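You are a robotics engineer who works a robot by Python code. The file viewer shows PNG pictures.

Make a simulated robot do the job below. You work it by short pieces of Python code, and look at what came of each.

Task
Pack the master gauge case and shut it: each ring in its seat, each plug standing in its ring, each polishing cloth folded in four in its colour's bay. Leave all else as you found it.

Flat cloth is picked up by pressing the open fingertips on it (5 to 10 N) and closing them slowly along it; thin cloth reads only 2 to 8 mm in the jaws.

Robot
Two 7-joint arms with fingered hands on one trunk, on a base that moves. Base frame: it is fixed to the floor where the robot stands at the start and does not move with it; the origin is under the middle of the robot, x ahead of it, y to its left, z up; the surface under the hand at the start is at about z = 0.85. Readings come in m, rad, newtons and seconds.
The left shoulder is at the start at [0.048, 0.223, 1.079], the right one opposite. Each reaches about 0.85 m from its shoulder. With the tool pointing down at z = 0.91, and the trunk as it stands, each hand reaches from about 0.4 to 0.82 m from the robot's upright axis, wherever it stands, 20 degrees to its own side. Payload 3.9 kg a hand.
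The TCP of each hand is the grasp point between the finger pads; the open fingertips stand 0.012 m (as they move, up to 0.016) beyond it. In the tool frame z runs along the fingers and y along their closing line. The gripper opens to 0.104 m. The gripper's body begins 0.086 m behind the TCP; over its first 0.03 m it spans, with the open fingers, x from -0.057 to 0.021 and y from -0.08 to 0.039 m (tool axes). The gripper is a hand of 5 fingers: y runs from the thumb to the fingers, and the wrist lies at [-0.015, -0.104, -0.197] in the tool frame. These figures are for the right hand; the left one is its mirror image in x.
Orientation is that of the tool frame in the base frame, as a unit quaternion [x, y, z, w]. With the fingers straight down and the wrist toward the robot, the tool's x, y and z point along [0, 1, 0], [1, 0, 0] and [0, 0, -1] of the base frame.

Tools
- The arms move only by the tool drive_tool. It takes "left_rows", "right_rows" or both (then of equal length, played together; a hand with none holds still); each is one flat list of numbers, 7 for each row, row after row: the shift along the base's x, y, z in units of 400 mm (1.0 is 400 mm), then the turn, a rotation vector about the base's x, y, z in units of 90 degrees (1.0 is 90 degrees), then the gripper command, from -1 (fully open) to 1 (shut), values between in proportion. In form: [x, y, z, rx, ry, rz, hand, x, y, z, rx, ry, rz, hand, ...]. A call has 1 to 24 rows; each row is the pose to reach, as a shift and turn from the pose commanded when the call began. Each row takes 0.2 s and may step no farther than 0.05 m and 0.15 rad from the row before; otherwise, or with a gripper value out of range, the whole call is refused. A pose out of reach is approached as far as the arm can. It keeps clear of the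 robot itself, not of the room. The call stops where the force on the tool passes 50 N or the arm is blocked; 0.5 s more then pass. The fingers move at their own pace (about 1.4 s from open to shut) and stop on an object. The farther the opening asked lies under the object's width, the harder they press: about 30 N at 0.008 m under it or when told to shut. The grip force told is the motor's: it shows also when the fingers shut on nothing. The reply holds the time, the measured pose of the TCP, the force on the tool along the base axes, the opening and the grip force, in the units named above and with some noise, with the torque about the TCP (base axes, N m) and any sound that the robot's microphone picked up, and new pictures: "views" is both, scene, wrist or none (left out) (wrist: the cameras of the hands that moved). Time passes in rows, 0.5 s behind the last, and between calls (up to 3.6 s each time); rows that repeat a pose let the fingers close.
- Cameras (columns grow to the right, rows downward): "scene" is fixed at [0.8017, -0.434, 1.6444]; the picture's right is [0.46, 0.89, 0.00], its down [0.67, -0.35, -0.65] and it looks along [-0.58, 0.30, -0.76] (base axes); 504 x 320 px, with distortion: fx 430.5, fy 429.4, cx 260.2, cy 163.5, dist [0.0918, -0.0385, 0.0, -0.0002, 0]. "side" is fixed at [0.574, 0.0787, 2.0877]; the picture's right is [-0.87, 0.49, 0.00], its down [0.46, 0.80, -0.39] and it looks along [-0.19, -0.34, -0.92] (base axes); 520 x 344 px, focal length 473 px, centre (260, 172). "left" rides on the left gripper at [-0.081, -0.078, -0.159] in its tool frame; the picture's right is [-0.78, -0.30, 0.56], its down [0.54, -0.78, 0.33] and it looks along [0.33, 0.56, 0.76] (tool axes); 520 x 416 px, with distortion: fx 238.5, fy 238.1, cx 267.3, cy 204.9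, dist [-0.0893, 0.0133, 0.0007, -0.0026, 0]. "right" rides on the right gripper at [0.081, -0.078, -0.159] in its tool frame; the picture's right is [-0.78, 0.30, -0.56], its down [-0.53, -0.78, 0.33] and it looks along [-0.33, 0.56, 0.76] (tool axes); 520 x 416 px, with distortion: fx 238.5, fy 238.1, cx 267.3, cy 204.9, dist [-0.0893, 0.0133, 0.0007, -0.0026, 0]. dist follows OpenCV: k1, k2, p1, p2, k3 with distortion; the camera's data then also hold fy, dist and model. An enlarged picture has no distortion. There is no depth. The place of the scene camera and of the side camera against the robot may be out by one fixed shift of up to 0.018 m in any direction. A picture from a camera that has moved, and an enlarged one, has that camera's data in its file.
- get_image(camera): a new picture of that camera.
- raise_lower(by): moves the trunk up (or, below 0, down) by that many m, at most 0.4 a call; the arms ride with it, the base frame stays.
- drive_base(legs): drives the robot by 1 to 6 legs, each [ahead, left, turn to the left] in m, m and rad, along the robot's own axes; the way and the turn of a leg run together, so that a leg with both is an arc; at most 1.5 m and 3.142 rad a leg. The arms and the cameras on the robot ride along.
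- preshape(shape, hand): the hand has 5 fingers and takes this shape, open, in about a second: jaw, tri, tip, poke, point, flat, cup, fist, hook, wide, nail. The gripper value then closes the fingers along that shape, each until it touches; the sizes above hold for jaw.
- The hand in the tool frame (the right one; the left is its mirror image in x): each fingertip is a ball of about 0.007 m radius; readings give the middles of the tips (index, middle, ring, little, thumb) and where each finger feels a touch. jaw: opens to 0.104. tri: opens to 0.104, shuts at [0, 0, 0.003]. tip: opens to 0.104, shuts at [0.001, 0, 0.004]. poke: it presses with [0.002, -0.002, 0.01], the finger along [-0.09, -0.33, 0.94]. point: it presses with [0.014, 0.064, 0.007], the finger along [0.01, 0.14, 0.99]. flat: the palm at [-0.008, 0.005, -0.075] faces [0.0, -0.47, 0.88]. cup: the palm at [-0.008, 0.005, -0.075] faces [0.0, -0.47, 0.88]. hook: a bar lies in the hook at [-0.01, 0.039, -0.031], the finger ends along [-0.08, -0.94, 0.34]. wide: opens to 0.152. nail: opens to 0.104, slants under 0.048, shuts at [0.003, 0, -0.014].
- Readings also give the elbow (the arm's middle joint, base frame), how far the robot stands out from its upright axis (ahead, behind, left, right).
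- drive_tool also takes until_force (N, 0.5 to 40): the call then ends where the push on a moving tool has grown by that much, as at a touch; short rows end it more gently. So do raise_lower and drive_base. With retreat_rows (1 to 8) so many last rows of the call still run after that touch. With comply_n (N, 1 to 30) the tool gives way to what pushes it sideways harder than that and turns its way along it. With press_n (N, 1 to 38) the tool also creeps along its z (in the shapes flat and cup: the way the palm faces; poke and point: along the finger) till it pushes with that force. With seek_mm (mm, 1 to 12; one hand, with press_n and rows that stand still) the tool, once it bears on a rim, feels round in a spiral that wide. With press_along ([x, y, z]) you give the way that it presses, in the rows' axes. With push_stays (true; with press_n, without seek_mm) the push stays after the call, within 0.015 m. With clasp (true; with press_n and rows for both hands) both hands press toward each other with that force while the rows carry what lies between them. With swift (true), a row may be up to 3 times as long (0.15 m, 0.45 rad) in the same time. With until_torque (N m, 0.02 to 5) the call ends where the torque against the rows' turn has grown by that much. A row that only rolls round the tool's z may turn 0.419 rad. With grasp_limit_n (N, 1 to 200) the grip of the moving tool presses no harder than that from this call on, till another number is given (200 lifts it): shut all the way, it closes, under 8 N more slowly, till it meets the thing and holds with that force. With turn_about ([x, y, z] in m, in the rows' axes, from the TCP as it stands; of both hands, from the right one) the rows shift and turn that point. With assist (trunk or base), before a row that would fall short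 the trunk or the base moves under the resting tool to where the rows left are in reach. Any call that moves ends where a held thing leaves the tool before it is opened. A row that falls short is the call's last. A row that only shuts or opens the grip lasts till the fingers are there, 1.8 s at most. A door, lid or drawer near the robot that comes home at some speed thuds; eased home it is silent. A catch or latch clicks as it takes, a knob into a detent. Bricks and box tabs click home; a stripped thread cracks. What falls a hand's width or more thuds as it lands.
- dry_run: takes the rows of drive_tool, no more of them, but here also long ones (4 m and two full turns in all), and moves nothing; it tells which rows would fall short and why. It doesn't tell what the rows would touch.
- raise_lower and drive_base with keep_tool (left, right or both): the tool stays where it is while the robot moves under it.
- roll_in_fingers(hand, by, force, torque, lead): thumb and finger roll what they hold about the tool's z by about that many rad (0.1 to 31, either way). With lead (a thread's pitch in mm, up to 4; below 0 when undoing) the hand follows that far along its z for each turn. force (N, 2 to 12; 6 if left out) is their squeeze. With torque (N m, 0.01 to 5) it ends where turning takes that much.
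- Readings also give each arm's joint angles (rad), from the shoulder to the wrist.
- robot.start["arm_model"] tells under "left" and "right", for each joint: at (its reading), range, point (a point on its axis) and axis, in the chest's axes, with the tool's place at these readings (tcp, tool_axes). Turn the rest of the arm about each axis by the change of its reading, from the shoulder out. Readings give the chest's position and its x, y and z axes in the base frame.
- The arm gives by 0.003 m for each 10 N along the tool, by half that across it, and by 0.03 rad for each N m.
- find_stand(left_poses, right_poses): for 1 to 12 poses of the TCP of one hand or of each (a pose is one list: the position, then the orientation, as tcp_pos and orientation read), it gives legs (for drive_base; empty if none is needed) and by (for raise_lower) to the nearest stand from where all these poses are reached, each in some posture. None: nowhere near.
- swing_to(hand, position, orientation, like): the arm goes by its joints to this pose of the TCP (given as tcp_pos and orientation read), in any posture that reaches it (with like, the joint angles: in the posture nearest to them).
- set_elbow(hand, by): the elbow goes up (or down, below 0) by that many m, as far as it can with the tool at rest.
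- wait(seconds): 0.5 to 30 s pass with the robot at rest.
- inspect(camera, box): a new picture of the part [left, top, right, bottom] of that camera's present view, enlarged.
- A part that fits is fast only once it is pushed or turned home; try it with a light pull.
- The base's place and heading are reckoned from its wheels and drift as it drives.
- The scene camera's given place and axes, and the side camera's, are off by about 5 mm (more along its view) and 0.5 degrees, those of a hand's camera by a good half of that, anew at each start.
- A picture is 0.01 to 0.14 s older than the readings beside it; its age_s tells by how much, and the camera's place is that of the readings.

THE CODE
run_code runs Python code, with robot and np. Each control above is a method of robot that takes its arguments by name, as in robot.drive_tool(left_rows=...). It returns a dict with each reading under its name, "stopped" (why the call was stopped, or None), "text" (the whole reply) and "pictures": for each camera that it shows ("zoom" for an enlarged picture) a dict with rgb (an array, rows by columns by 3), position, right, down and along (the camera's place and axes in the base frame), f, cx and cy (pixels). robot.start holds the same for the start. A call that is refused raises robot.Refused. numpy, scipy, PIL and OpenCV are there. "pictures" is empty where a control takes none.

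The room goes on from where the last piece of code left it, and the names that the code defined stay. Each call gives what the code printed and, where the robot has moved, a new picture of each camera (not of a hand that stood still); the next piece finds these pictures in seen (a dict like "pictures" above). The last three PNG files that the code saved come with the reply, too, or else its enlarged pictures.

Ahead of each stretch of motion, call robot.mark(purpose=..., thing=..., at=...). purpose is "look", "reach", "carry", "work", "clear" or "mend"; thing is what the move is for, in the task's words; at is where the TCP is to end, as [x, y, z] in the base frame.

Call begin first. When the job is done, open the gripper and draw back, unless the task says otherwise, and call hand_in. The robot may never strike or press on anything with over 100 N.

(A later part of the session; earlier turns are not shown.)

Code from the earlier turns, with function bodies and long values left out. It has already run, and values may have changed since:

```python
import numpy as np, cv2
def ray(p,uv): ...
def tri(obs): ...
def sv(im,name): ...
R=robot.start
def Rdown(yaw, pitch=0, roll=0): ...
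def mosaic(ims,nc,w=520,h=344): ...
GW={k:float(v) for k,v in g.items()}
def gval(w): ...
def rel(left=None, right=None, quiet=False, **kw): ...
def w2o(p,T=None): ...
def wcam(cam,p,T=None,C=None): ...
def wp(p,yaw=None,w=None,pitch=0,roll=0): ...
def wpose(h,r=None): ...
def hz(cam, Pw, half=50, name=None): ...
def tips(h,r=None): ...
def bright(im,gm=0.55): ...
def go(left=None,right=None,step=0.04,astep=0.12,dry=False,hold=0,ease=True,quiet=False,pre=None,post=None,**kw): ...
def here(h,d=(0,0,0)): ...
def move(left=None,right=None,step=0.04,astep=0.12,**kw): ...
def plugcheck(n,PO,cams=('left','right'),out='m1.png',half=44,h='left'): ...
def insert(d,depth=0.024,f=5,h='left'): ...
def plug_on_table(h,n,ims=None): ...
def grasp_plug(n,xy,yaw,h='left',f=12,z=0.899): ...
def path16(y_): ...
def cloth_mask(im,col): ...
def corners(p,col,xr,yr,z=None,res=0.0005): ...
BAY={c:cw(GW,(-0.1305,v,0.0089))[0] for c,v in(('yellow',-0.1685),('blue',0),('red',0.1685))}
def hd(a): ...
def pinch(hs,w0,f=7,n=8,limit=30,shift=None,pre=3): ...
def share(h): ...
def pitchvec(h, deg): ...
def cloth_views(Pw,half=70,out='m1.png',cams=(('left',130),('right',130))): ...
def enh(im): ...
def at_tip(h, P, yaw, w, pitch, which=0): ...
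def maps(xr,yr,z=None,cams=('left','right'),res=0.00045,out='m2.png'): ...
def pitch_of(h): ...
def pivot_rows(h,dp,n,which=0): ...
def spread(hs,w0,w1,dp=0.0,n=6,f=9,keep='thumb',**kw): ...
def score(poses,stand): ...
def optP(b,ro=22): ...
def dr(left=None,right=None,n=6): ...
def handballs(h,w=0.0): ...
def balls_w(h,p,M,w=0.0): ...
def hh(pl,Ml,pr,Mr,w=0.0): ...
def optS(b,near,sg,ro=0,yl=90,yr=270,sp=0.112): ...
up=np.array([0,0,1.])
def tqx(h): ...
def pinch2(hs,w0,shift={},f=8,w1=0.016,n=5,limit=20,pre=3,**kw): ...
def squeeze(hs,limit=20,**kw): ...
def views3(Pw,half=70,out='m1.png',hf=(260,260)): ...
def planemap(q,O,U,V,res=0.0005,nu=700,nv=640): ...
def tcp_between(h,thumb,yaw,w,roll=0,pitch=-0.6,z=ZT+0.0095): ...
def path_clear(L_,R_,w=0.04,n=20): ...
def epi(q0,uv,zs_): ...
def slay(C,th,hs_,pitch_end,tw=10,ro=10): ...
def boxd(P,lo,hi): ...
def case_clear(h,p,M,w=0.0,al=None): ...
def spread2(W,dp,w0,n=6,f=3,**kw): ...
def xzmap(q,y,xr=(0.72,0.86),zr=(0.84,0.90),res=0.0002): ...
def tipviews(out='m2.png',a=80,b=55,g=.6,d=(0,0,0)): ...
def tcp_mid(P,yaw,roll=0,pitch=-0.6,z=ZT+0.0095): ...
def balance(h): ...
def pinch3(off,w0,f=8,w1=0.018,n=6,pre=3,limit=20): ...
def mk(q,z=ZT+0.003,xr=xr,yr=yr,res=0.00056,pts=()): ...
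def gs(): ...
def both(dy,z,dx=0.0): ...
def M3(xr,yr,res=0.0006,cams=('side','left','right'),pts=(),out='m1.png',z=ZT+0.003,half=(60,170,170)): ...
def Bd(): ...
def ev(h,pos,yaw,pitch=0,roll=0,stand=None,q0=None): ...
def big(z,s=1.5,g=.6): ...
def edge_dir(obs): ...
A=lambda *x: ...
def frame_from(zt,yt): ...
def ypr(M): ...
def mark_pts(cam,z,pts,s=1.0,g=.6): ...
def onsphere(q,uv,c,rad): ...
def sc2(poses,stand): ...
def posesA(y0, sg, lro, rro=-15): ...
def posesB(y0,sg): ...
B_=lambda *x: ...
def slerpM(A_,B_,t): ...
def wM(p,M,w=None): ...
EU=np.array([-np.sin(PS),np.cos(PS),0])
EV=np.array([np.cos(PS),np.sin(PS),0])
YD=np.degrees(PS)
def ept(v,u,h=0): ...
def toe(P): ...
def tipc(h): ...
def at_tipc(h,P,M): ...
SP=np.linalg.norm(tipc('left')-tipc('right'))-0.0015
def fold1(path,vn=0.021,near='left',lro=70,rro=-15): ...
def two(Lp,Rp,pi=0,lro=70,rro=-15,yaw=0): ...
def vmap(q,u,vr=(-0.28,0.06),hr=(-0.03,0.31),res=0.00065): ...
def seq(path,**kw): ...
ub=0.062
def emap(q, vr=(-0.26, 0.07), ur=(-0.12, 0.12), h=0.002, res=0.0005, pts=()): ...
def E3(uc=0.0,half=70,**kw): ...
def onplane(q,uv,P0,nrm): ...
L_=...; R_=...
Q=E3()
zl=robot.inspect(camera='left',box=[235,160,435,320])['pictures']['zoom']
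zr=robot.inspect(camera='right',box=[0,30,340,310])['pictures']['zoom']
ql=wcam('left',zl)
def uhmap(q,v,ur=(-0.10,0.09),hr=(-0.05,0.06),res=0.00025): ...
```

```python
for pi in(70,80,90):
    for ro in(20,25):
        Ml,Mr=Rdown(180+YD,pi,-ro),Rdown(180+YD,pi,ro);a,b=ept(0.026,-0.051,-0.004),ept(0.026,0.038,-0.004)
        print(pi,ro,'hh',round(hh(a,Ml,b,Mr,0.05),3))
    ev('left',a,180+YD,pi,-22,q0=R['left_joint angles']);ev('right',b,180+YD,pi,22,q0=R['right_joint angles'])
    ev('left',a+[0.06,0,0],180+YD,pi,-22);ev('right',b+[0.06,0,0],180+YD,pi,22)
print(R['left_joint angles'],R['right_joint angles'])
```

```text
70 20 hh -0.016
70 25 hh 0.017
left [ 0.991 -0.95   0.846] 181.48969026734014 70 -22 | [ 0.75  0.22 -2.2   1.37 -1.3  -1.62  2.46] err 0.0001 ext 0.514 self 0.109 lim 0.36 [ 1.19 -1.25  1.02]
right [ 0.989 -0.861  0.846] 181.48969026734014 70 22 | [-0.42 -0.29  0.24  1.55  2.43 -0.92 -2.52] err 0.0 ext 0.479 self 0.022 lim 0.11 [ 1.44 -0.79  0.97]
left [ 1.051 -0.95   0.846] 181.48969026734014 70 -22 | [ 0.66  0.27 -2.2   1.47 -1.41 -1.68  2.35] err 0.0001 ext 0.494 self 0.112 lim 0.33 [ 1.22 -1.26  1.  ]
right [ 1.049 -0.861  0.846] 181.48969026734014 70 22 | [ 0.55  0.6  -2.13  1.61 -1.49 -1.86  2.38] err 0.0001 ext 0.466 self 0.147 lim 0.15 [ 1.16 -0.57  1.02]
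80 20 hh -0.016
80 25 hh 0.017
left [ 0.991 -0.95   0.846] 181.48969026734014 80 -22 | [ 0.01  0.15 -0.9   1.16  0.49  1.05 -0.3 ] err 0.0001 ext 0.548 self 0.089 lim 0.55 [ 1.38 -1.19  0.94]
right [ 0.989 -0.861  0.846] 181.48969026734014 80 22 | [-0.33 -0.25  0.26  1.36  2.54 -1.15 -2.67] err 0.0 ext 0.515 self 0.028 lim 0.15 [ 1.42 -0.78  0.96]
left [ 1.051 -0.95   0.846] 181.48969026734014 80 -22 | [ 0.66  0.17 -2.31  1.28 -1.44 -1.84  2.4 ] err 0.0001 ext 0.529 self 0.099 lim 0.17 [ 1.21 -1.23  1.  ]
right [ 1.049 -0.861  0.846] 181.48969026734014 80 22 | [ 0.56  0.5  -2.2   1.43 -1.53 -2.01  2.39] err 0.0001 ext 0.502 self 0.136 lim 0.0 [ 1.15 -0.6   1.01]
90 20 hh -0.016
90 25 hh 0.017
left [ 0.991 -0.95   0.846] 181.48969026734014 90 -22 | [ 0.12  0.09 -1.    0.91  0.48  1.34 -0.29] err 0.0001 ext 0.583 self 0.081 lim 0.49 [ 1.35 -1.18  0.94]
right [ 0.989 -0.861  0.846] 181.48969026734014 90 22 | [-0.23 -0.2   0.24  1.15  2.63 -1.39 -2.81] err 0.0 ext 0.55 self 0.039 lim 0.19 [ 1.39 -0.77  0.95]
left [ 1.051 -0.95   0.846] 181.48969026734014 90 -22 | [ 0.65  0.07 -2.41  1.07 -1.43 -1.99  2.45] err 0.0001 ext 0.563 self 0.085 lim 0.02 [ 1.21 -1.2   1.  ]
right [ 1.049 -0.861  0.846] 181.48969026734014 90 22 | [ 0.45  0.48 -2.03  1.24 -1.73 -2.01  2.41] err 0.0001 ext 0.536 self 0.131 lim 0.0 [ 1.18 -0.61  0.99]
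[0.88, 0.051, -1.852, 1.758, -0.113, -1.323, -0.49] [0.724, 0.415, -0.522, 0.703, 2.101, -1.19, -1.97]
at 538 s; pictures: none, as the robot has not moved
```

```python
pl,Ml=wpose('left');pr,Mr=wpose('right')
MLg,MRg=Rdown(180+YD,65,-25),Rdown(180+YD,65,25)
SL,SR=ept(0.075,-0.078,-0.004),ept(0.075,0.064,-0.004)
La=[wM(pl+[0,-0.003,-0.006],Ml)];Ra=[wM(pr+[0,-0.003,0.001],Mr)]
Lb=[wM(pl+[0.035,0.004,-0.004],Ml,0.035),wM(ept(0.085,-0.01,0.02),slerpM(Ml,MLg,0.25),0.045),wM(ept(0.09,-0.075,0.012),slerpM(Ml,MLg,0.75),0.055),wM(SL,MLg,0.055)]
Rb=[wM(pr-0.035*Mr[:,2]+[0,0,0.004],Mr,0.035),wp(ept(-0.13,0.11,0.10),245,0.045,20,0),wp(ept(0.0,0.13,0.09),200,0.055,25,20),wp(ept(0.07,0.09,0.03),184,0.055,52,25),wM(SR,MRg,0.055)]
print(path_clear(Lb,Rb,0.05,n=30));print(dr(Lb,Rb,n=24))
```

```text
0.06992741214864456
every row is in reach
at 538 s; pictures: scene, side
```

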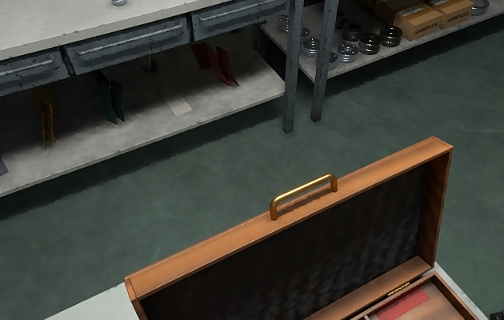

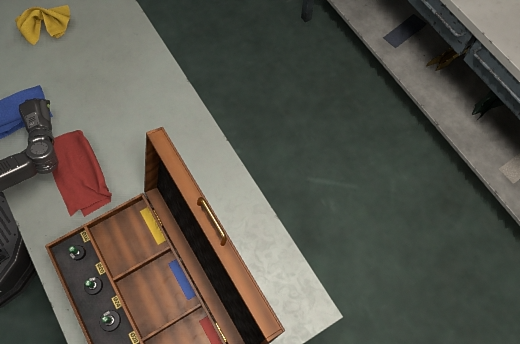

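```python
robot.mark(purpose='clear',thing='blue polishing cloth',at=Lb[0][0].tolist())
r=go([wM(pl+[0,-0.002,-0.004],Ml,0.016),wM(pl+[0.012,0.002,-0.004],Ml,0.026),Lb[0]],[wM(pr+[0,-0.002,0.002],Mr,0.016),wM(pr-0.012*Mr[:,2]+[0,0,0.004],Mr,0.026),Rb[0]],step=0.007,quiet=True,pre={'left':gval(0.012),'right':gval(0.012)});gs()
robot.mark(purpose='reach',thing='blue polishing cloth',at=w2o(SR).tolist())
r=move(Lb[1:],Rb[1:],step=0.03,quiet=True);gs();print(R['left_joint angles'],R['right_joint angles'])
Q=E3()
```

```text
left [ 1.0239 -0.8697  0.8673] w 0.0331 g 0.0 tips d [-0.0001  0.0485  0.0005] F [-0.1, -0.4, -0.2]
right [ 0.7794 -0.8467  0.9032] w 0.0345 g 0.1 tips d [0.0003 0.0487 0.0008] F [0.3, 0.7, -1.1]
left [ 1.0411 -0.978   0.8444] w 0.0543 g 0.2 tips d [0.0005 0.0681 0.0001] F [-0.2, 0.3, 0.5]
right [ 1.0354 -0.8342  0.8465] w 0.054 g 0.1 tips d [ 0.0005  0.07   -0.0002] F [0.0, -0.1, -0.5]
[0.3, 0.501, -1.573, 1.559, -1.796, -1.147, 2.45] [-0.585, 0.136, -0.133, 1.679, -0.023, 0.733, 0.25]
at 547 s; pictures: scene, right, left, side, m1.png, m2.png
```

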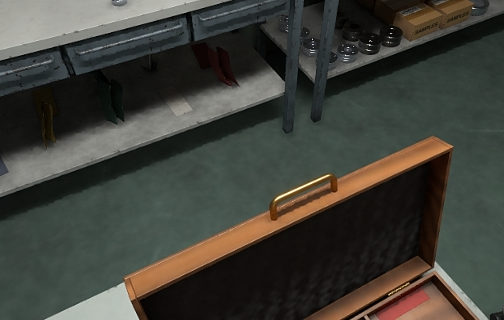

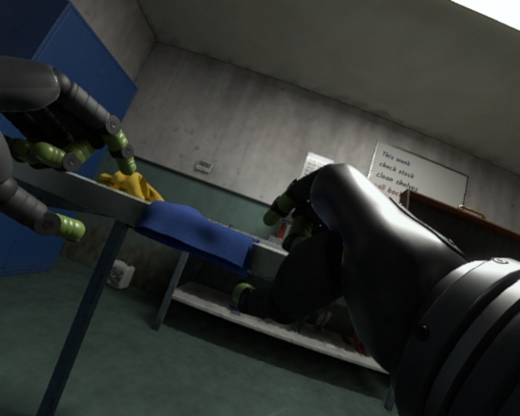

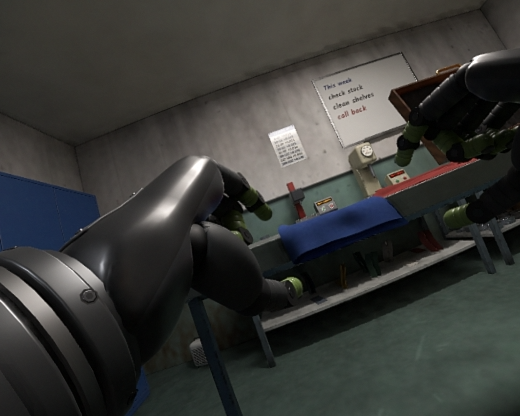

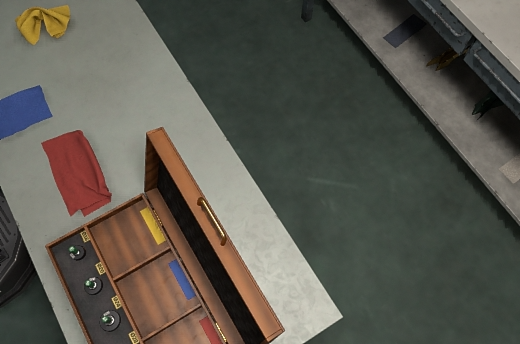

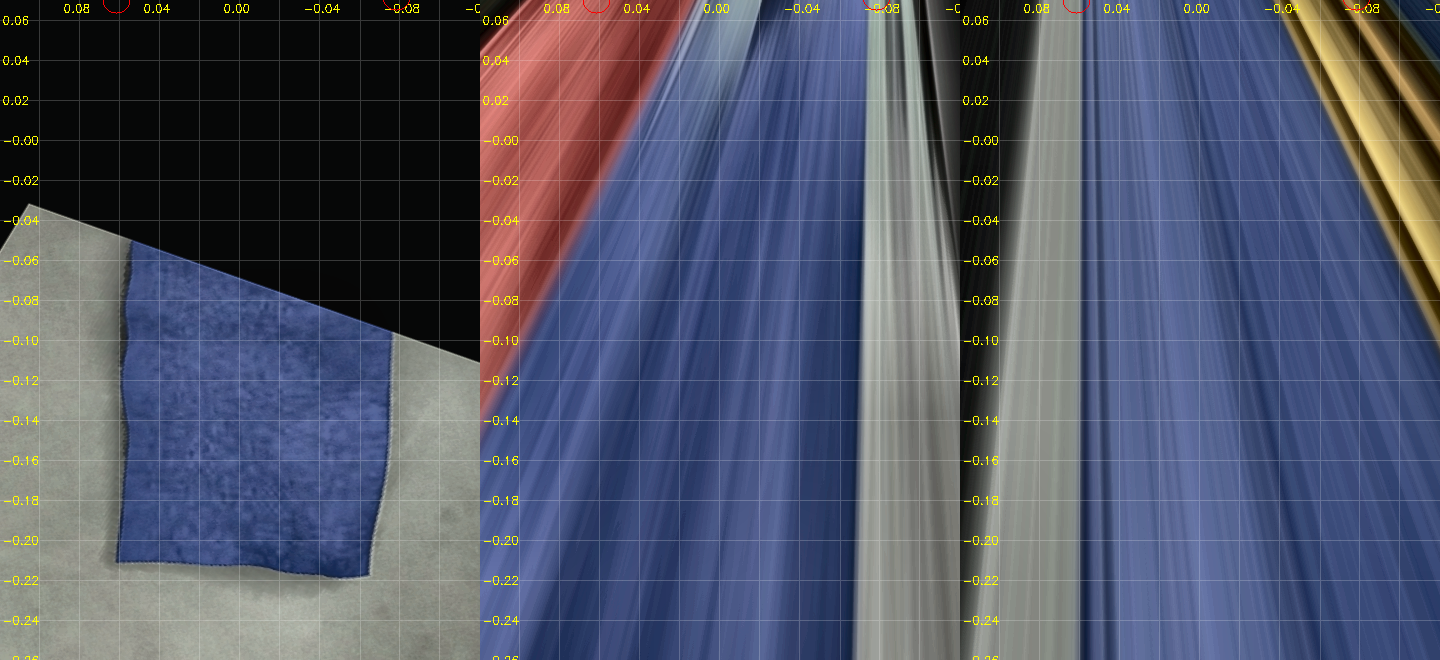

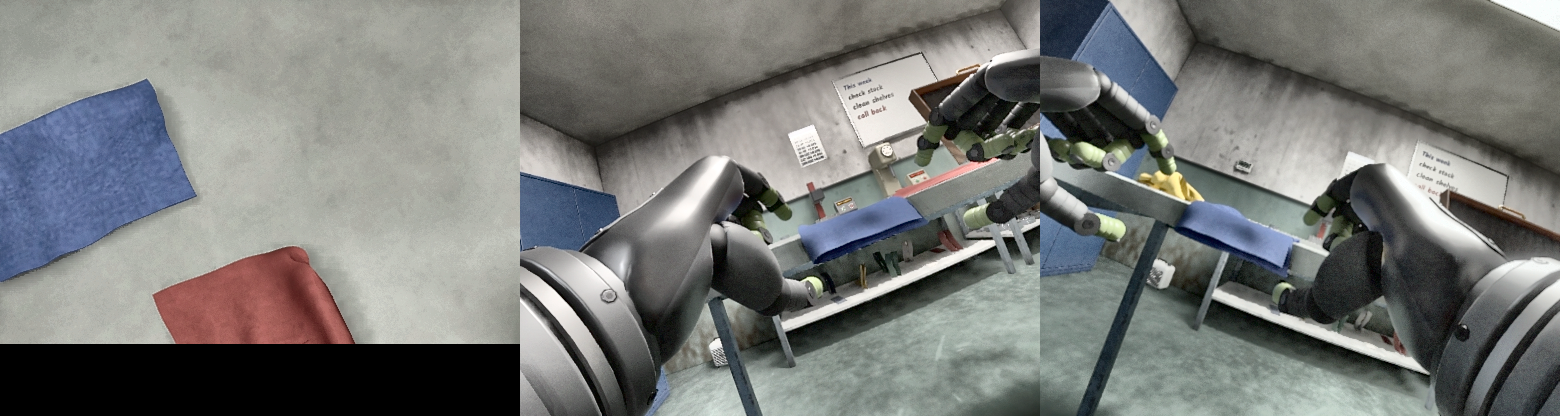

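```python
zl=hz('left',ept(0.025,-0.005,-0.015),80);zr=hz('right',ept(0.025,-0.005,-0.015),80)
sv(np.hstack([big(zl,1.5,.55),big(zr,1.5,.55)]),'m1.png')
ql,qr=wcam('left',zl),wcam('right',zr);print(toe(ql['position']),toe(qr['position']))
sv(np.hstack([uhmap(ql,0.028),uhmap(qr,0.028)]),'m2.png')
```

```text
[ 0.26792833 -0.07796802 -0.00337923] [0.26936113 0.05830592 0.00142004]
at 547 s; pictures: m1.png, m2.png
```

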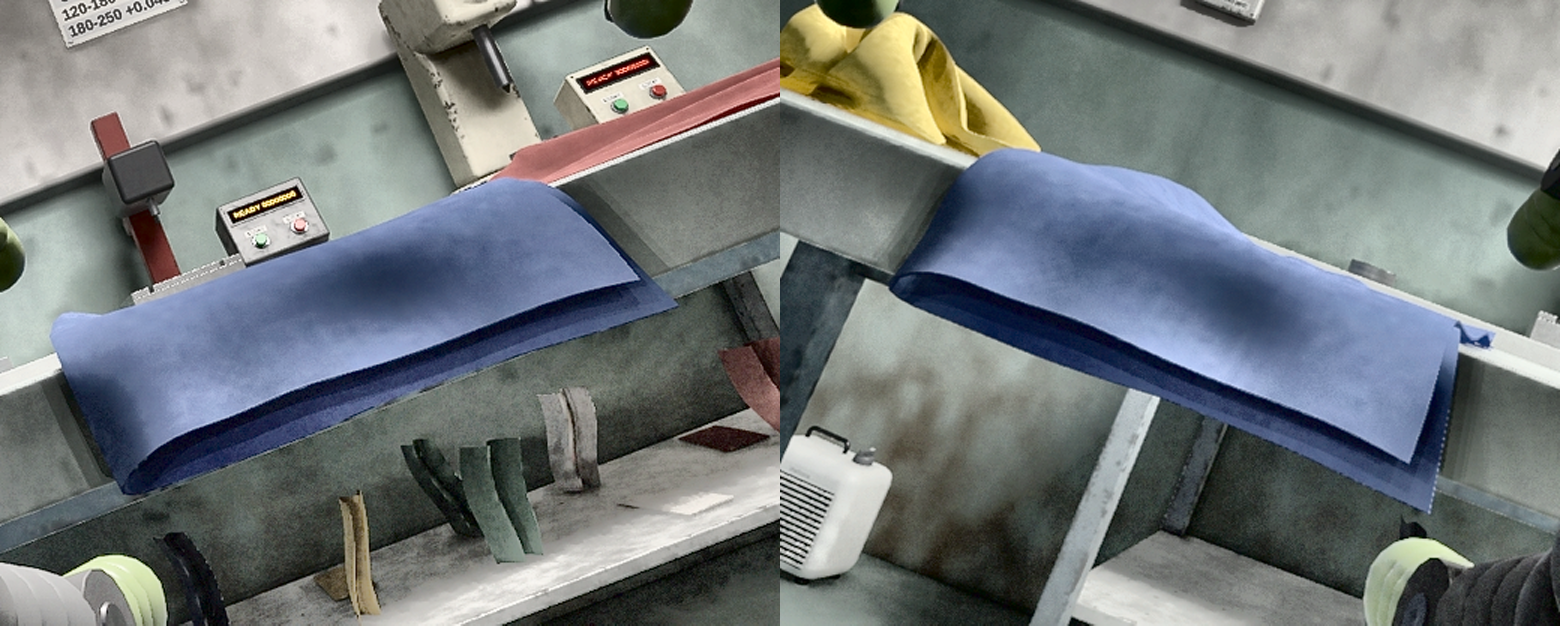

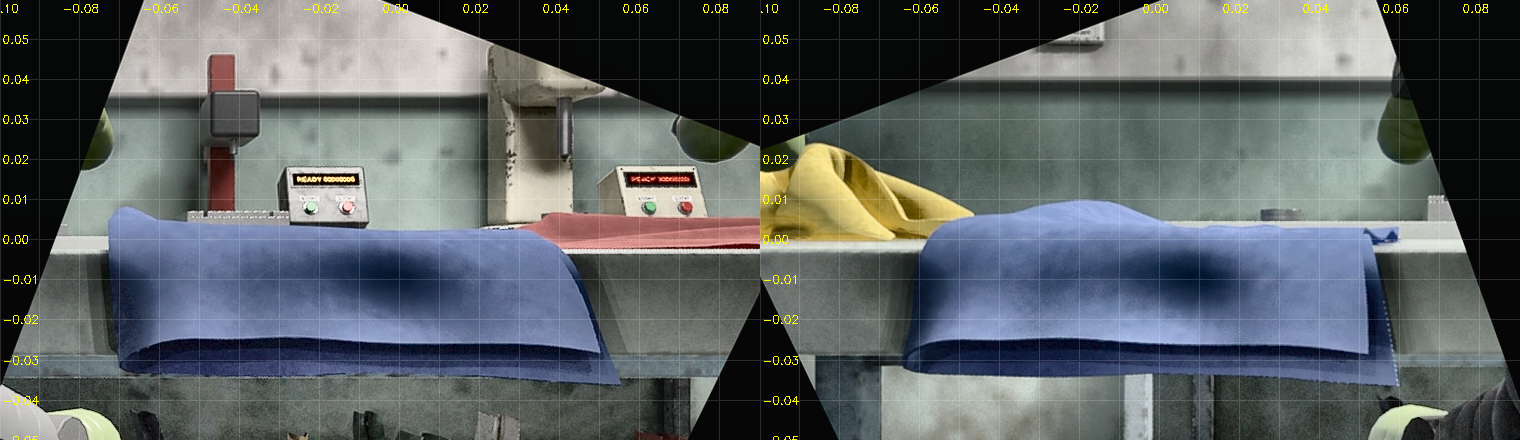

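```python
for nm,a,b in(('bottom corner',(679,307),(1431-780,513)),('top corner',(640,281),(1411-780,463)),('fold end',(122,488),(891-780,285))):
    P,e=tri([(ql,B_(*a)),(qr,B_(*b))]);print(nm,toe(P).round(4),e)
```

```text
bottom corner [ 0.0193  0.06   -0.0376] [0.0001, 0.0001]
top corner [ 0.0235  0.0523 -0.0289] [0.0002, 0.0002]
fold end [ 0.017  -0.0696 -0.0322] [0.0002, 0.0002]
at 547 s; pictures: none, as the robot has not moved
```

```python
PG=88;MLg,MRg=Rdown(180+YD,PG,-25),Rdown(180+YD,PG,25)
def at_thumb(h,P,M,w): return np.array(P)-M@np.array([0,-(w/2+0.0075)*1.03,0.003])
def scoop(uL,uR,eL,eR,w=0.055):
    # eL,eR: (v,h) of the hanging edge at each hand
    out={}
    for h,u,e,M,s in(('left',uL,eL,MLg,-1),('right',uR,eR,MRg,1)):
        l=np.hypot(*e);hl=min(e[1]-0.012,-0.043)
        P=[(0.045,u+s*0.012,hl-0.002),(0.02,u+s*0.003,hl),(0.0085,u,hl),(0.0095,u,hl+0.007),(l*0.71-0.012,u,-l*0.71-0.005),(l*0.91-0.0145,u,-l*0.42-0.006),(l-0.0165,u,-0.0125)]
        out[h]=[wM(at_thumb(h,ept(*p),M,w),M,w) for p in P]
    return out
uL,uR=-0.054,0.037
S_=scoop(uL,uR,(0.017,-0.0325),(0.0193,-0.0376))
print(path_clear(S_['left'],S_['right'],0.055))
robot.mark(purpose='reach',thing='blue polishing cloth',at=S_['right'][-1][0].tolist())
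r=move(S_['left'][:3],S_['right'][:3],step=0.012,astep=0.09,quiet=True);gs()
print([toe(tips(h)[4]).round(4) for h in('left','right')],[toe(tips(h)[0]).round(4) for h in('left','right')])
def look2(out='m1.png',P=None,f=70):
    zz=[hz(h,tips(h)[4] if P is None else P,f) for h in('left','right')]+[hz(h,tips(o)[4],45) for h,o in(('right','left'),('left','right'))]
    sv(mosaic([big(z,1.2,.55) for z in zz],2,w=624,h=500),out)
look2()
```

```text
0.021478527315411694
left [ 0.9774 -0.9529  0.842 ] w 0.0543 g 0.1 tips d [0.0005 0.0681 0.0001] F [0.7, 0.6, -0.1]
right [ 0.9737 -0.8629  0.8372] w 0.054 g 0.0 tips d [ 0.0005  0.07   -0.0002] F [-0.4, -0.1, -0.7]
[array([ 0.0103, -0.0512, -0.0422]), array([ 0.0089,  0.035 , -0.0488])] [array([ 0.0073, -0.052 ,  0.0258]), array([0.0067, 0.0346, 0.0212])]
at 549 s; pictures: scene, right, left, side, m1.png
```

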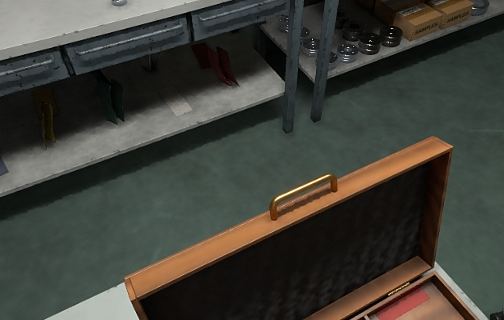

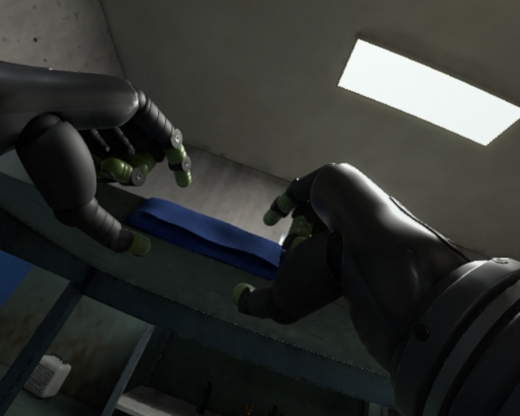

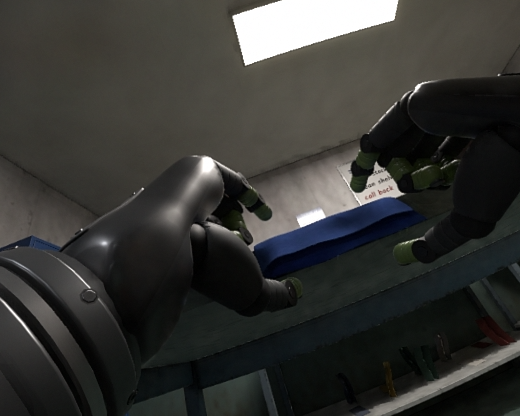

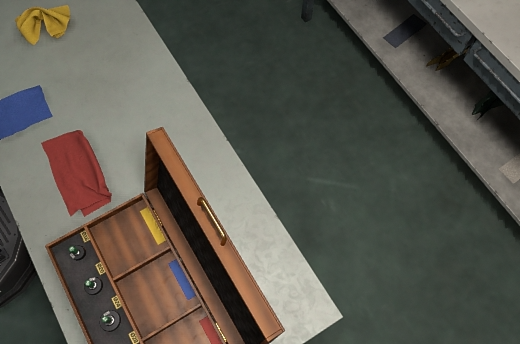

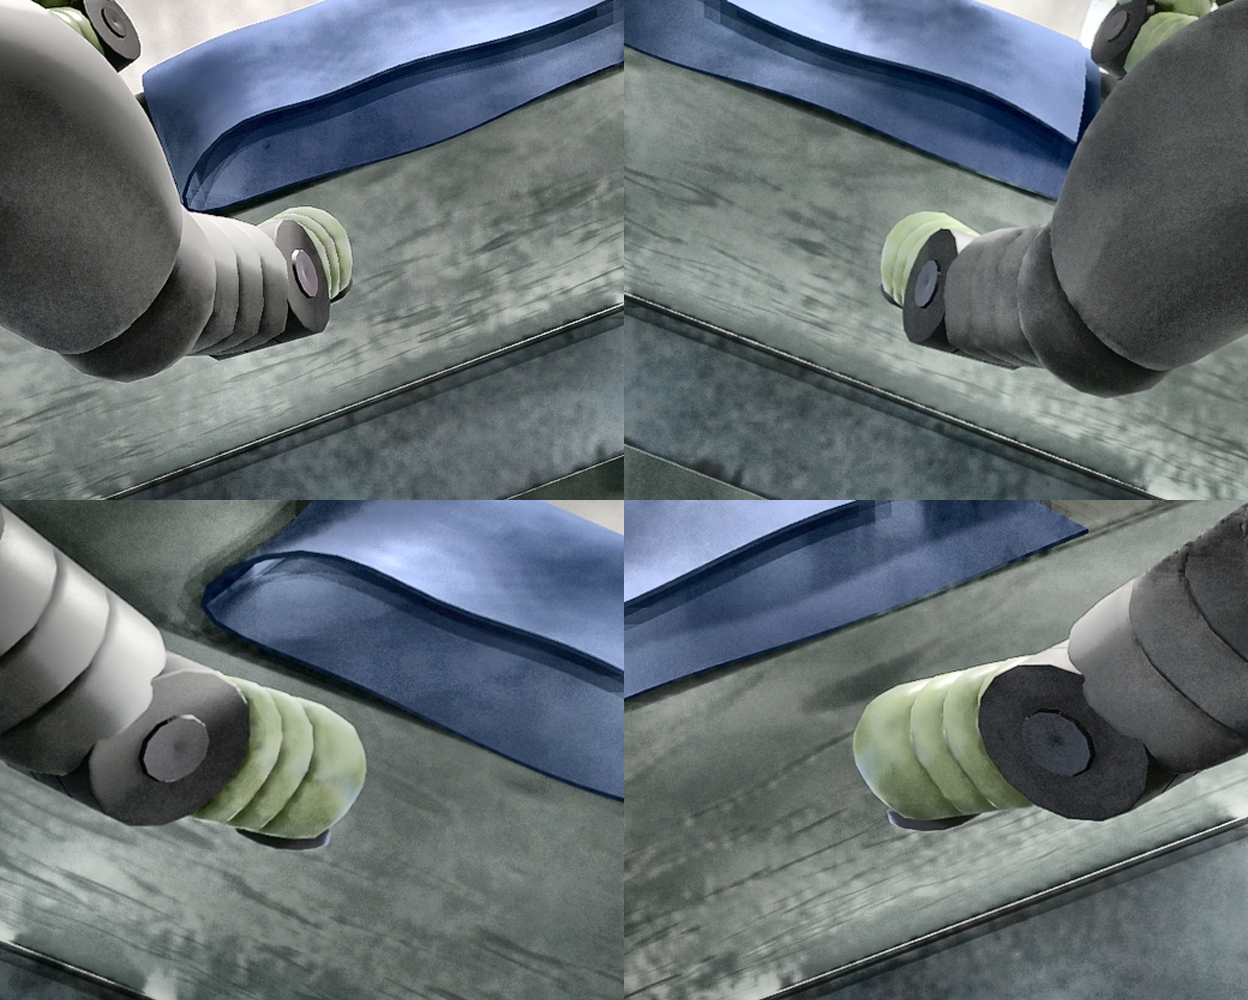

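```python
r=move(S_['left'][3:],S_['right'][3:],step=0.007,quiet=True);gs()
print([toe(tips(h)[4]).round(4) for h in('left','right')])
look2()
```

```text
left [ 0.9875 -0.9556  0.8738] w 0.0543 g 0.1 tips d [0.0005 0.0681 0.0001] F [-0.4, -0.2, -0.6]
right [ 0.9894 -0.8599  0.8714] w 0.054 g 0.2 tips d [ 0.0005  0.07   -0.0002] F [-0.1, 0.6, 0.2]
[array([ 0.0202, -0.0545, -0.0104]), array([ 0.0246,  0.0376, -0.0146])]
at 551 s; pictures: scene, right, left, side, m1.png
```

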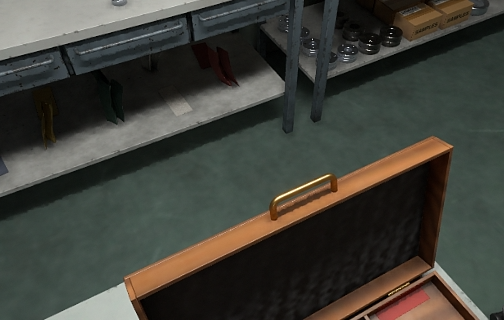

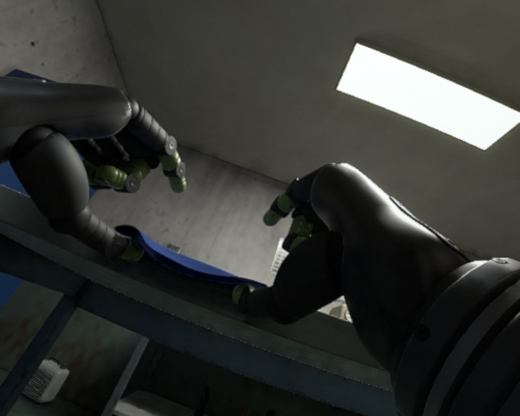

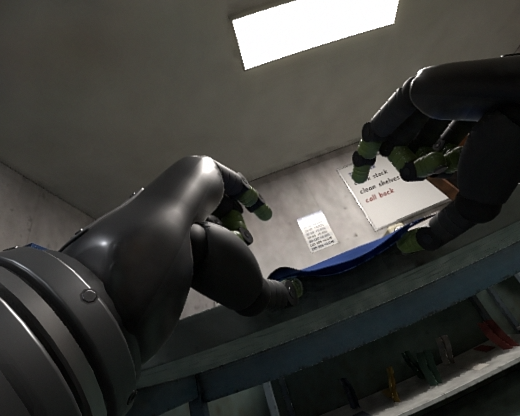

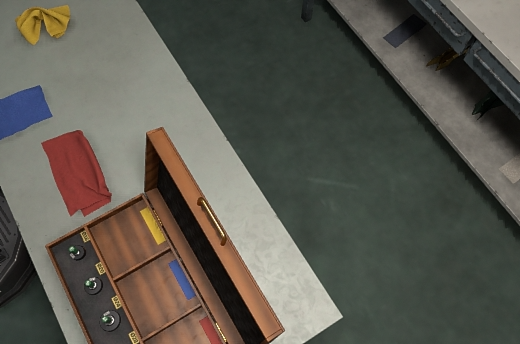

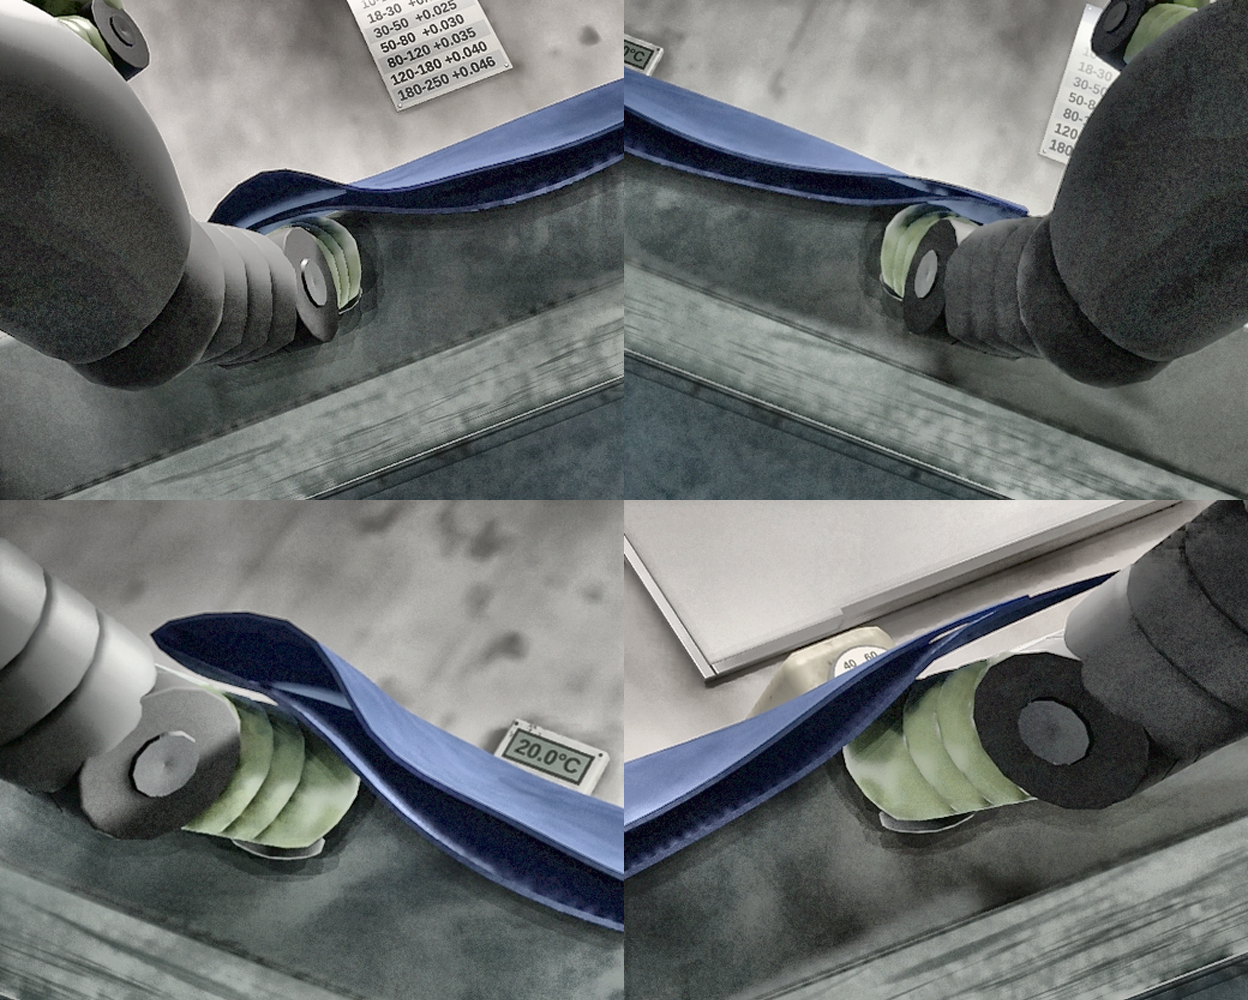

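```python
def close_on_thumb(lim=10):
    W_={}
    for h,M in(('left',MLg),('right',MRg)):
        T=tips(h)[4]+[0,0,0.002];W_[h]=[wM(at_thumb(h,T,M,w),M,w) for w in(0.03,0.006)]
    return go(W_['left'],W_['right'],step=0.0055,ease=False,quiet=True,post={'left':1.0,'right':1.0},grasp_limit_n=lim)
robot.mark(purpose='reach',thing='blue polishing cloth',at=w2o(tips('right')[4]+[0,0,0.008]).tolist())
r=close_on_thumb();gs();print([toe(tipc(h)).round(4) for h in('left','right')])
look2()
```

```text
left [ 0.9871 -0.9538  0.8518] w 0.0001 g 10.1 tips d [-0.0145  0.0025 -0.0004] F [0.0, 1.3, 0.7]
right [ 0.9904 -0.8617  0.8483] w 0.0 g 9.7 tips d [ 0.0037  0.0122 -0.0025] F [-0.1, -2.0, 0.6]
[array([ 0.0211, -0.0496,  0.0003]), array([ 0.0235,  0.0357, -0.0058])]
at 554 s; pictures: scene, right, left, side, m1.png
```

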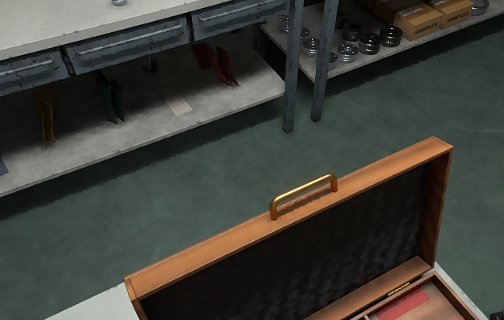

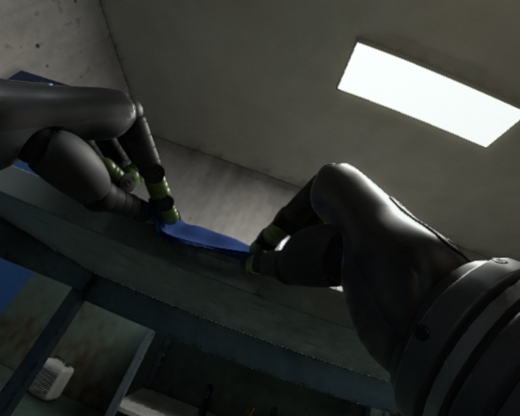

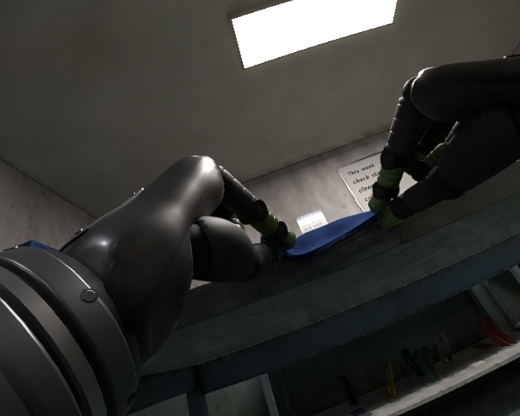

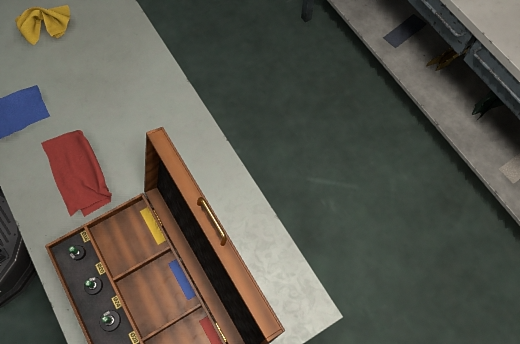

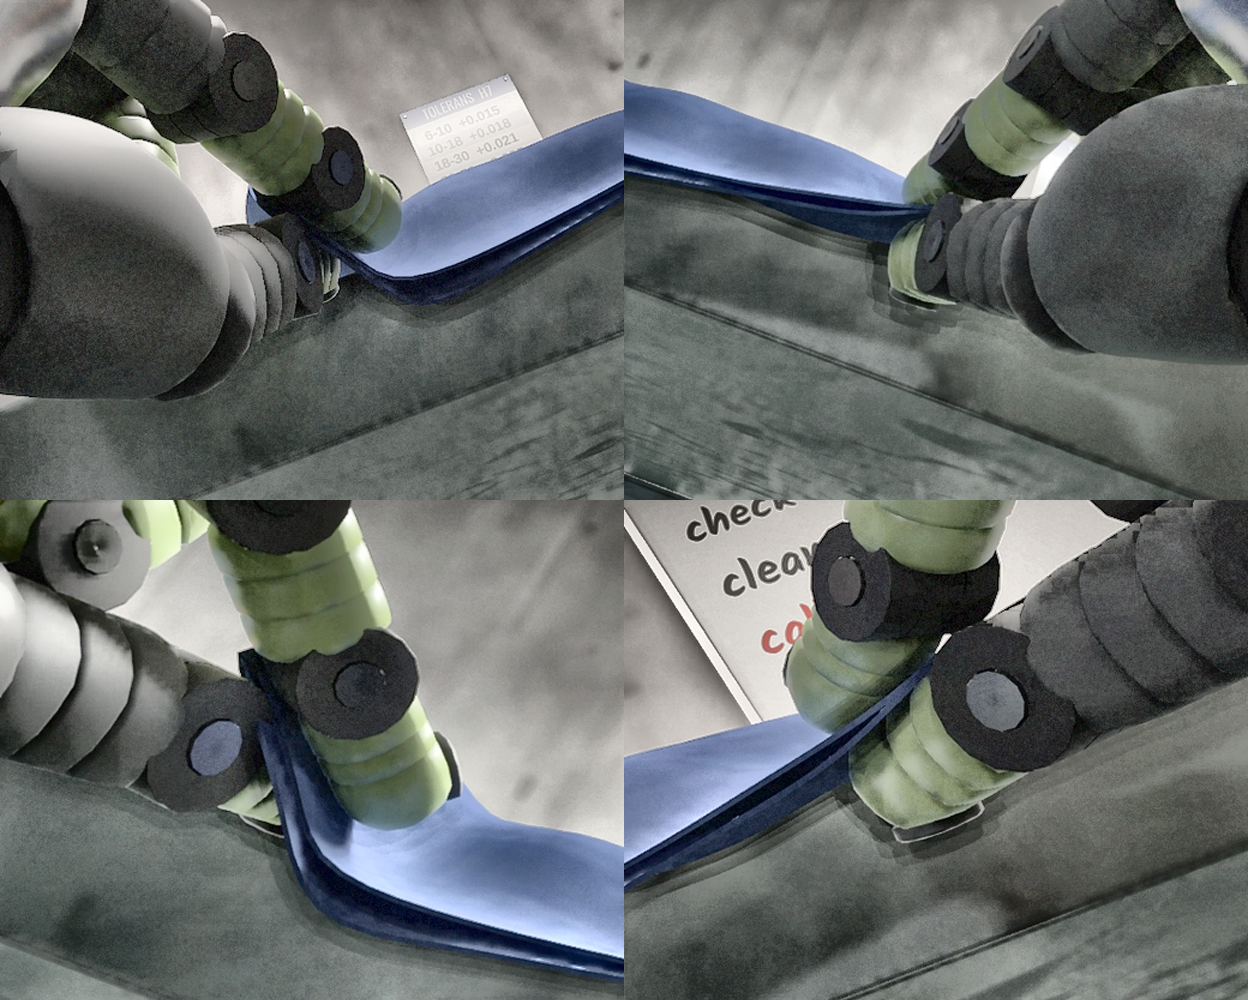

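```python
robot.mark(purpose='mend',thing='blue polishing cloth',at=w2o(here('left')).tolist())
r=rel(left=[(0,0,0,gval(0.016)),(0,0,-0.002,gval(0.016)),(0,0,-0.002,1.0)],grasp_limit_n=4,quiet=True);gs()
look2()
```

```text
left [ 0.9853 -0.9539  0.8504] w 0.0001 g 3.7 tips d [-0.0004  0.015   0.0012] F [0.3, -0.1, 0.2]
right [ 0.9894 -0.8609  0.8487] w 0.0 g 10.2 tips d [ 0.0062  0.0112 -0.0013] F [-0.1, 0.3, 0.3]
at 557 s; pictures: scene, side, m1.png
```

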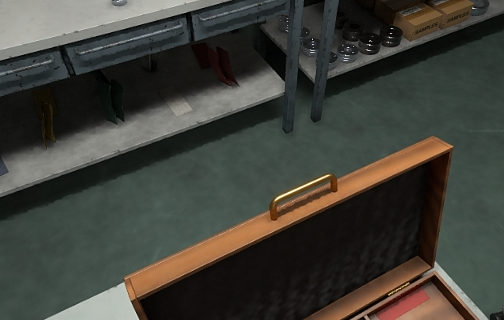

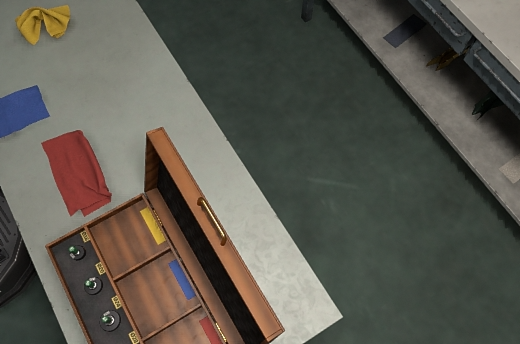

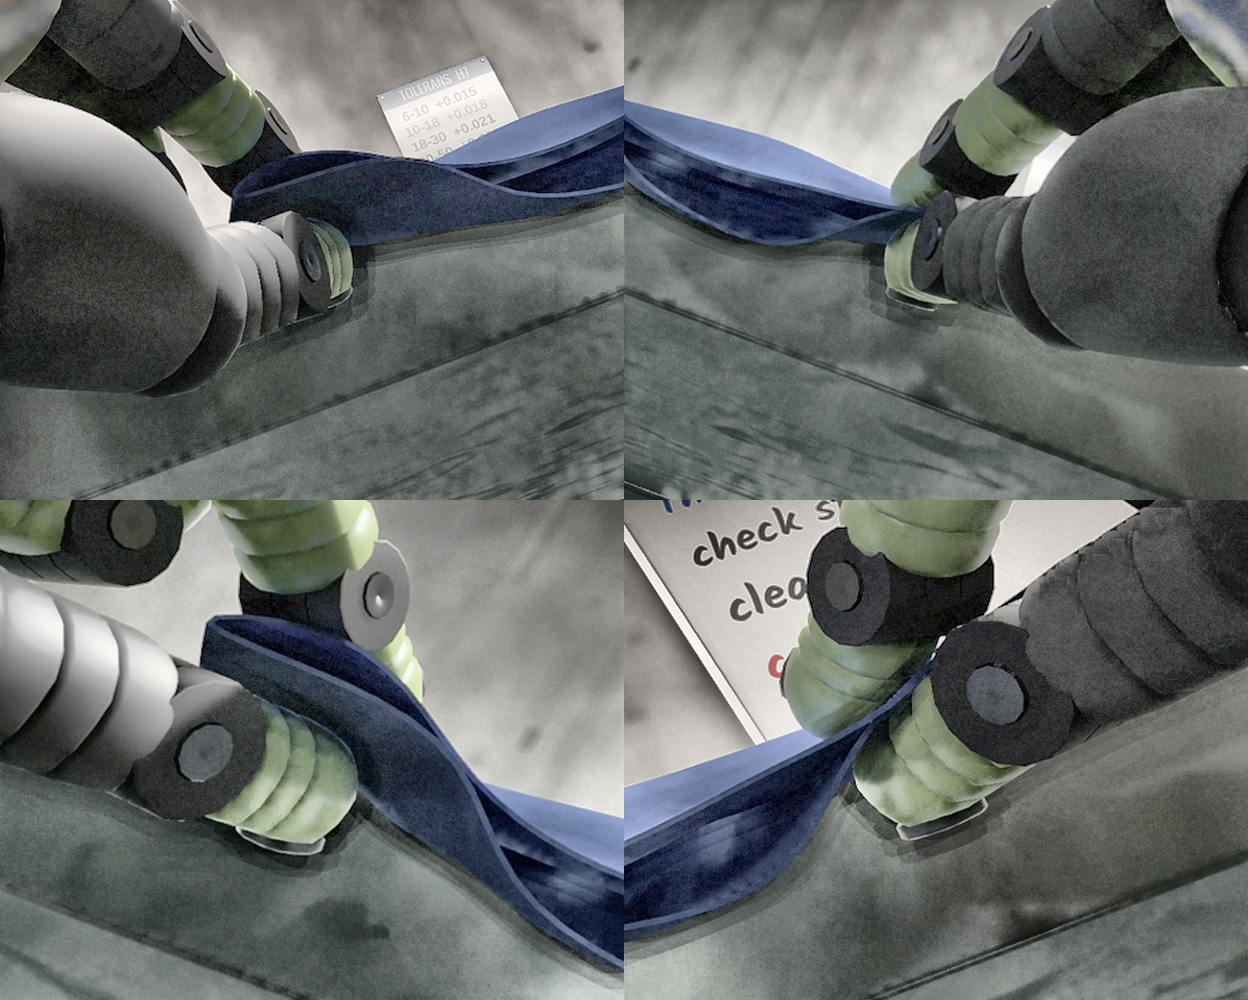

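```python
print(BAY,GW)
CU=np.array([np.cos(GW['psi']),np.sin(GW['psi']),0]);CV=np.array([-np.sin(GW['psi']),np.cos(GW['psi']),0]);CY=np.degrees(GW['psi']);ZF=0.8586
def bpt(col,a,b,h): return np.r_[BAY[col][:2],ZF]+a*CU+b*CV+h*up     # a: toward the robot, b: to its right, h: above the bay floor
def tob(col,P): d=np.array(P)-np.r_[BAY[col][:2],ZF];return np.array([d@CU,d@CV,d[2]])
def bposes(col,a,h,pi,ro=25,sp=0.088,b=0.0,da=0.0):
    o={}
    for hand,s in(('left',-1),('right',1)):
        M=Rdown(180+CY,pi,s*ro);o[hand]=(bpt(col,a+s*da/2,b+s*sp/2,h)-M@[0,0,0.003],M)
    return o
for col in('blue','red','yellow'):
  for a,h,pi,w in((0.065,0.24,10,0),(-0.06,0.125,0,0),(-0.06,0.125,20,0),(0.04,0.028,0,0.02),(0.04,0.028,10,0.02),(0.04,0.028,20,0.02),(0.04,0.028,30,0.02),(0.04,0.035,30,0.02),(0.035,0.04,35,0.02)):
    o=bposes(col,a,h,pi);print(col,a,h,pi,[case_clear(k,*o[k],w) for k in o],round(hh(*o['left'],*o['right'],w),3))
```

```text
{'yellow': array([ 0.70369464, -0.38270498,  0.85861892]), 'blue': array([ 0.699315  , -0.21426191,  0.85861892]), 'red': array([ 0.69493537, -0.04581884,  0.85861892])} {'X': 0.8297709149623558, 'Y': -0.21086996785484927, 'psi': 0.025994830236840145, 'zt': 0.849718923273249, 'uf': 0.06372312042138221, 'ub': -0.2178612579330947, 'vh': 0.2560934805030809, 'ud': -0.04617873947612799, 'vb': 0.08423120532549537, 'hw': 0.03540688827385802, 'hf': 0.01710316545871686, 'sp': 0.09970473727708268, 'al': 1.8300257205243264, 'hl': 0.03988889547830646, 'hu': -0.22143247510973835, 'hz': 0.035051556137897025, 't': 0.006272723966762863, 'tf': 0.11602750848967056, 'tn': -0.5009479894033523, 'tl': 0.2930805029397194, 'tpsi': -0.0006634830286484406, 'tr': -1.153, 'tr_ok': True}
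blue 0.065 0.24 10 [(np.float64(0.205), np.float64(0.182), np.float64(0.18)), (np.float64(0.205), np.float64(0.182), np.float64(0.18))] 0.018
blue -0.06 0.125 0 [(np.float64(0.091), np.float64(0.161), np.float64(0.021)), (np.float64(0.091), np.float64(0.161), np.float64(0.021))] 0.018
blue -0.06 0.125 20 [(np.float64(0.093), np.float64(0.137), np.float64(0.036)), (np.float64(0.093), np.float64(0.137), np.float64(0.036))] 0.018
blue 0.04 0.028 0 [(np.float64(0.01), np.float64(0.024), np.float64(0.087)), (np.float64(0.01), np.float64(0.024), np.float64(0.087))] 0.018
blue 0.04 0.028 10 [(np.float64(0.005), np.float64(0.012), np.float64(0.096)), (np.float64(0.005), np.float64(0.012), np.float64(0.096))] 0.018
blue 0.04 0.028 20 [(np.float64(-0.001), np.float64(0.002), np.float64(0.101)), (np.float64(-0.001), np.float64(0.002), np.float64(0.101))] 0.018
blue 0.04 0.028 30 [(np.float64(-0.008), np.float64(-0.006), np.float64(0.107)), (np.float64(-0.008), np.float64(-0.006), np.float64(0.107))] 0.018
blue 0.04 0.035 30 [(np.float64(-0.001), np.float64(-0.001), np.float64(0.109)), (np.float64(-0.001), np.float64(-0.001), np.float64(0.109))] 0.018
blue 0.035 0.04 35 [(np.float64(0.001), np.float64(-0.002), np.float64(0.107)), (np.float64(0.001), np.float64(-0.002), np.float64(0.107))] 0.018
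red 0.065 0.24 10 [(np.float64(0.205), np.float64(0.18), np.float64(0.18)), (np.float64(0.205), np.float64(0.18), np.float64(0.18))] 0.018
red -0.06 0.125 0 [(np.float64(0.091), np.float64(0.159), np.float64(0.021)), (np.float64(0.091), np.float64(0.16), np.float64(0.021))] 0.018
red -0.06 0.125 20 [(np.float64(0.093), np.float64(0.136), np.float64(0.036)), (np.float64(0.093), np.float64(0.138), np.float64(0.036))] 0.018
red 0.04 0.028 0 [(np.float64(0.01), np.float64(0.019), np.float64(0.087)), (np.float64(0.01), np.float64(0.024), np.float64(0.087))] 0.018
red 0.04 0.028 10 [(np.float64(0.005), np.float64(0.008), np.float64(0.096)), (np.float64(0.005), np.float64(0.016), np.float64(0.096))] 0.018
red 0.04 0.028 20 [(np.float64(-0.001), np.float64(-0.005), np.float64(0.101)), (np.float64(-0.001), np.float64(0.011), np.float64(0.101))] 0.018
red 0.04 0.028 30 [(np.float64(-0.008), np.float64(-0.013), np.float64(0.107)), (np.float64(-0.008), np.float64(0.009), np.float64(0.107))] 0.018
red 0.04 0.035 30 [(np.float64(-0.001), np.float64(-0.012), np.float64(0.109)), (np.float64(-0.001), np.float64(0.009), np.float64(0.109))] 0.018
red 0.035 0.04 35 [(np.float64(0.001), np.float64(-0.01), np.float64(0.107)), (np.float64(0.001), np.float64(0.01), np.float64(0.107))] 0.018
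yellow 0.065 0.24 10 [(np.float64(0.205), np.float64(0.18), np.float64(0.18)), (np.float64(0.205), np.float64(0.18), np.float64(0.18))] 0.018
yellow -0.06 0.125 0 [(np.float64(0.091), np.float64(0.16), np.float64(0.021)), (np.float64(0.091), np.float64(0.159), np.float64(0.021))] 0.018
yellow -0.06 0.125 20 [(np.float64(0.093), np.float64(0.138), np.float64(0.036)), (np.float64(0.093), np.float64(0.136), np.float64(0.036))] 0.018
yellow 0.04 0.028 0 [(np.float64(0.01), np.float64(0.024), np.float64(0.087)), (np.float64(0.01), np.float64(0.019), np.float64(0.087))] 0.018
yellow 0.04 0.028 10 [(np.float64(0.005), np.float64(0.016), np.float64(0.096)), (np.float64(0.005), np.float64(0.008), np.float64(0.096))] 0.018
yellow 0.04 0.028 20 [(np.float64(-0.001), np.float64(0.011), np.float64(0.101)), (np.float64(-0.001), np.float64(-0.005), np.float64(0.101))] 0.018
yellow 0.04 0.028 30 [(np.float64(-0.008), np.float64(0.009), np.float64(0.107)), (np.float64(-0.008), np.float64(-0.013), np.float64(0.107))] 0.018
yellow 0.04 0.035 30 [(np.float64(-0.001), np.float64(0.009), np.float64(0.109)), (np.float64(-0.001), np.float64(-0.012), np.float64(0.109))] 0.018
yellow 0.035 0.04 35 [(np.float64(0.001), np.float64(0.01), np.float64(0.107)), (np.float64(0.001), np.float64(-0.01), np.float64(0.107))] 0.018
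at 557 s; pictures: none, as the robot has not moved
```

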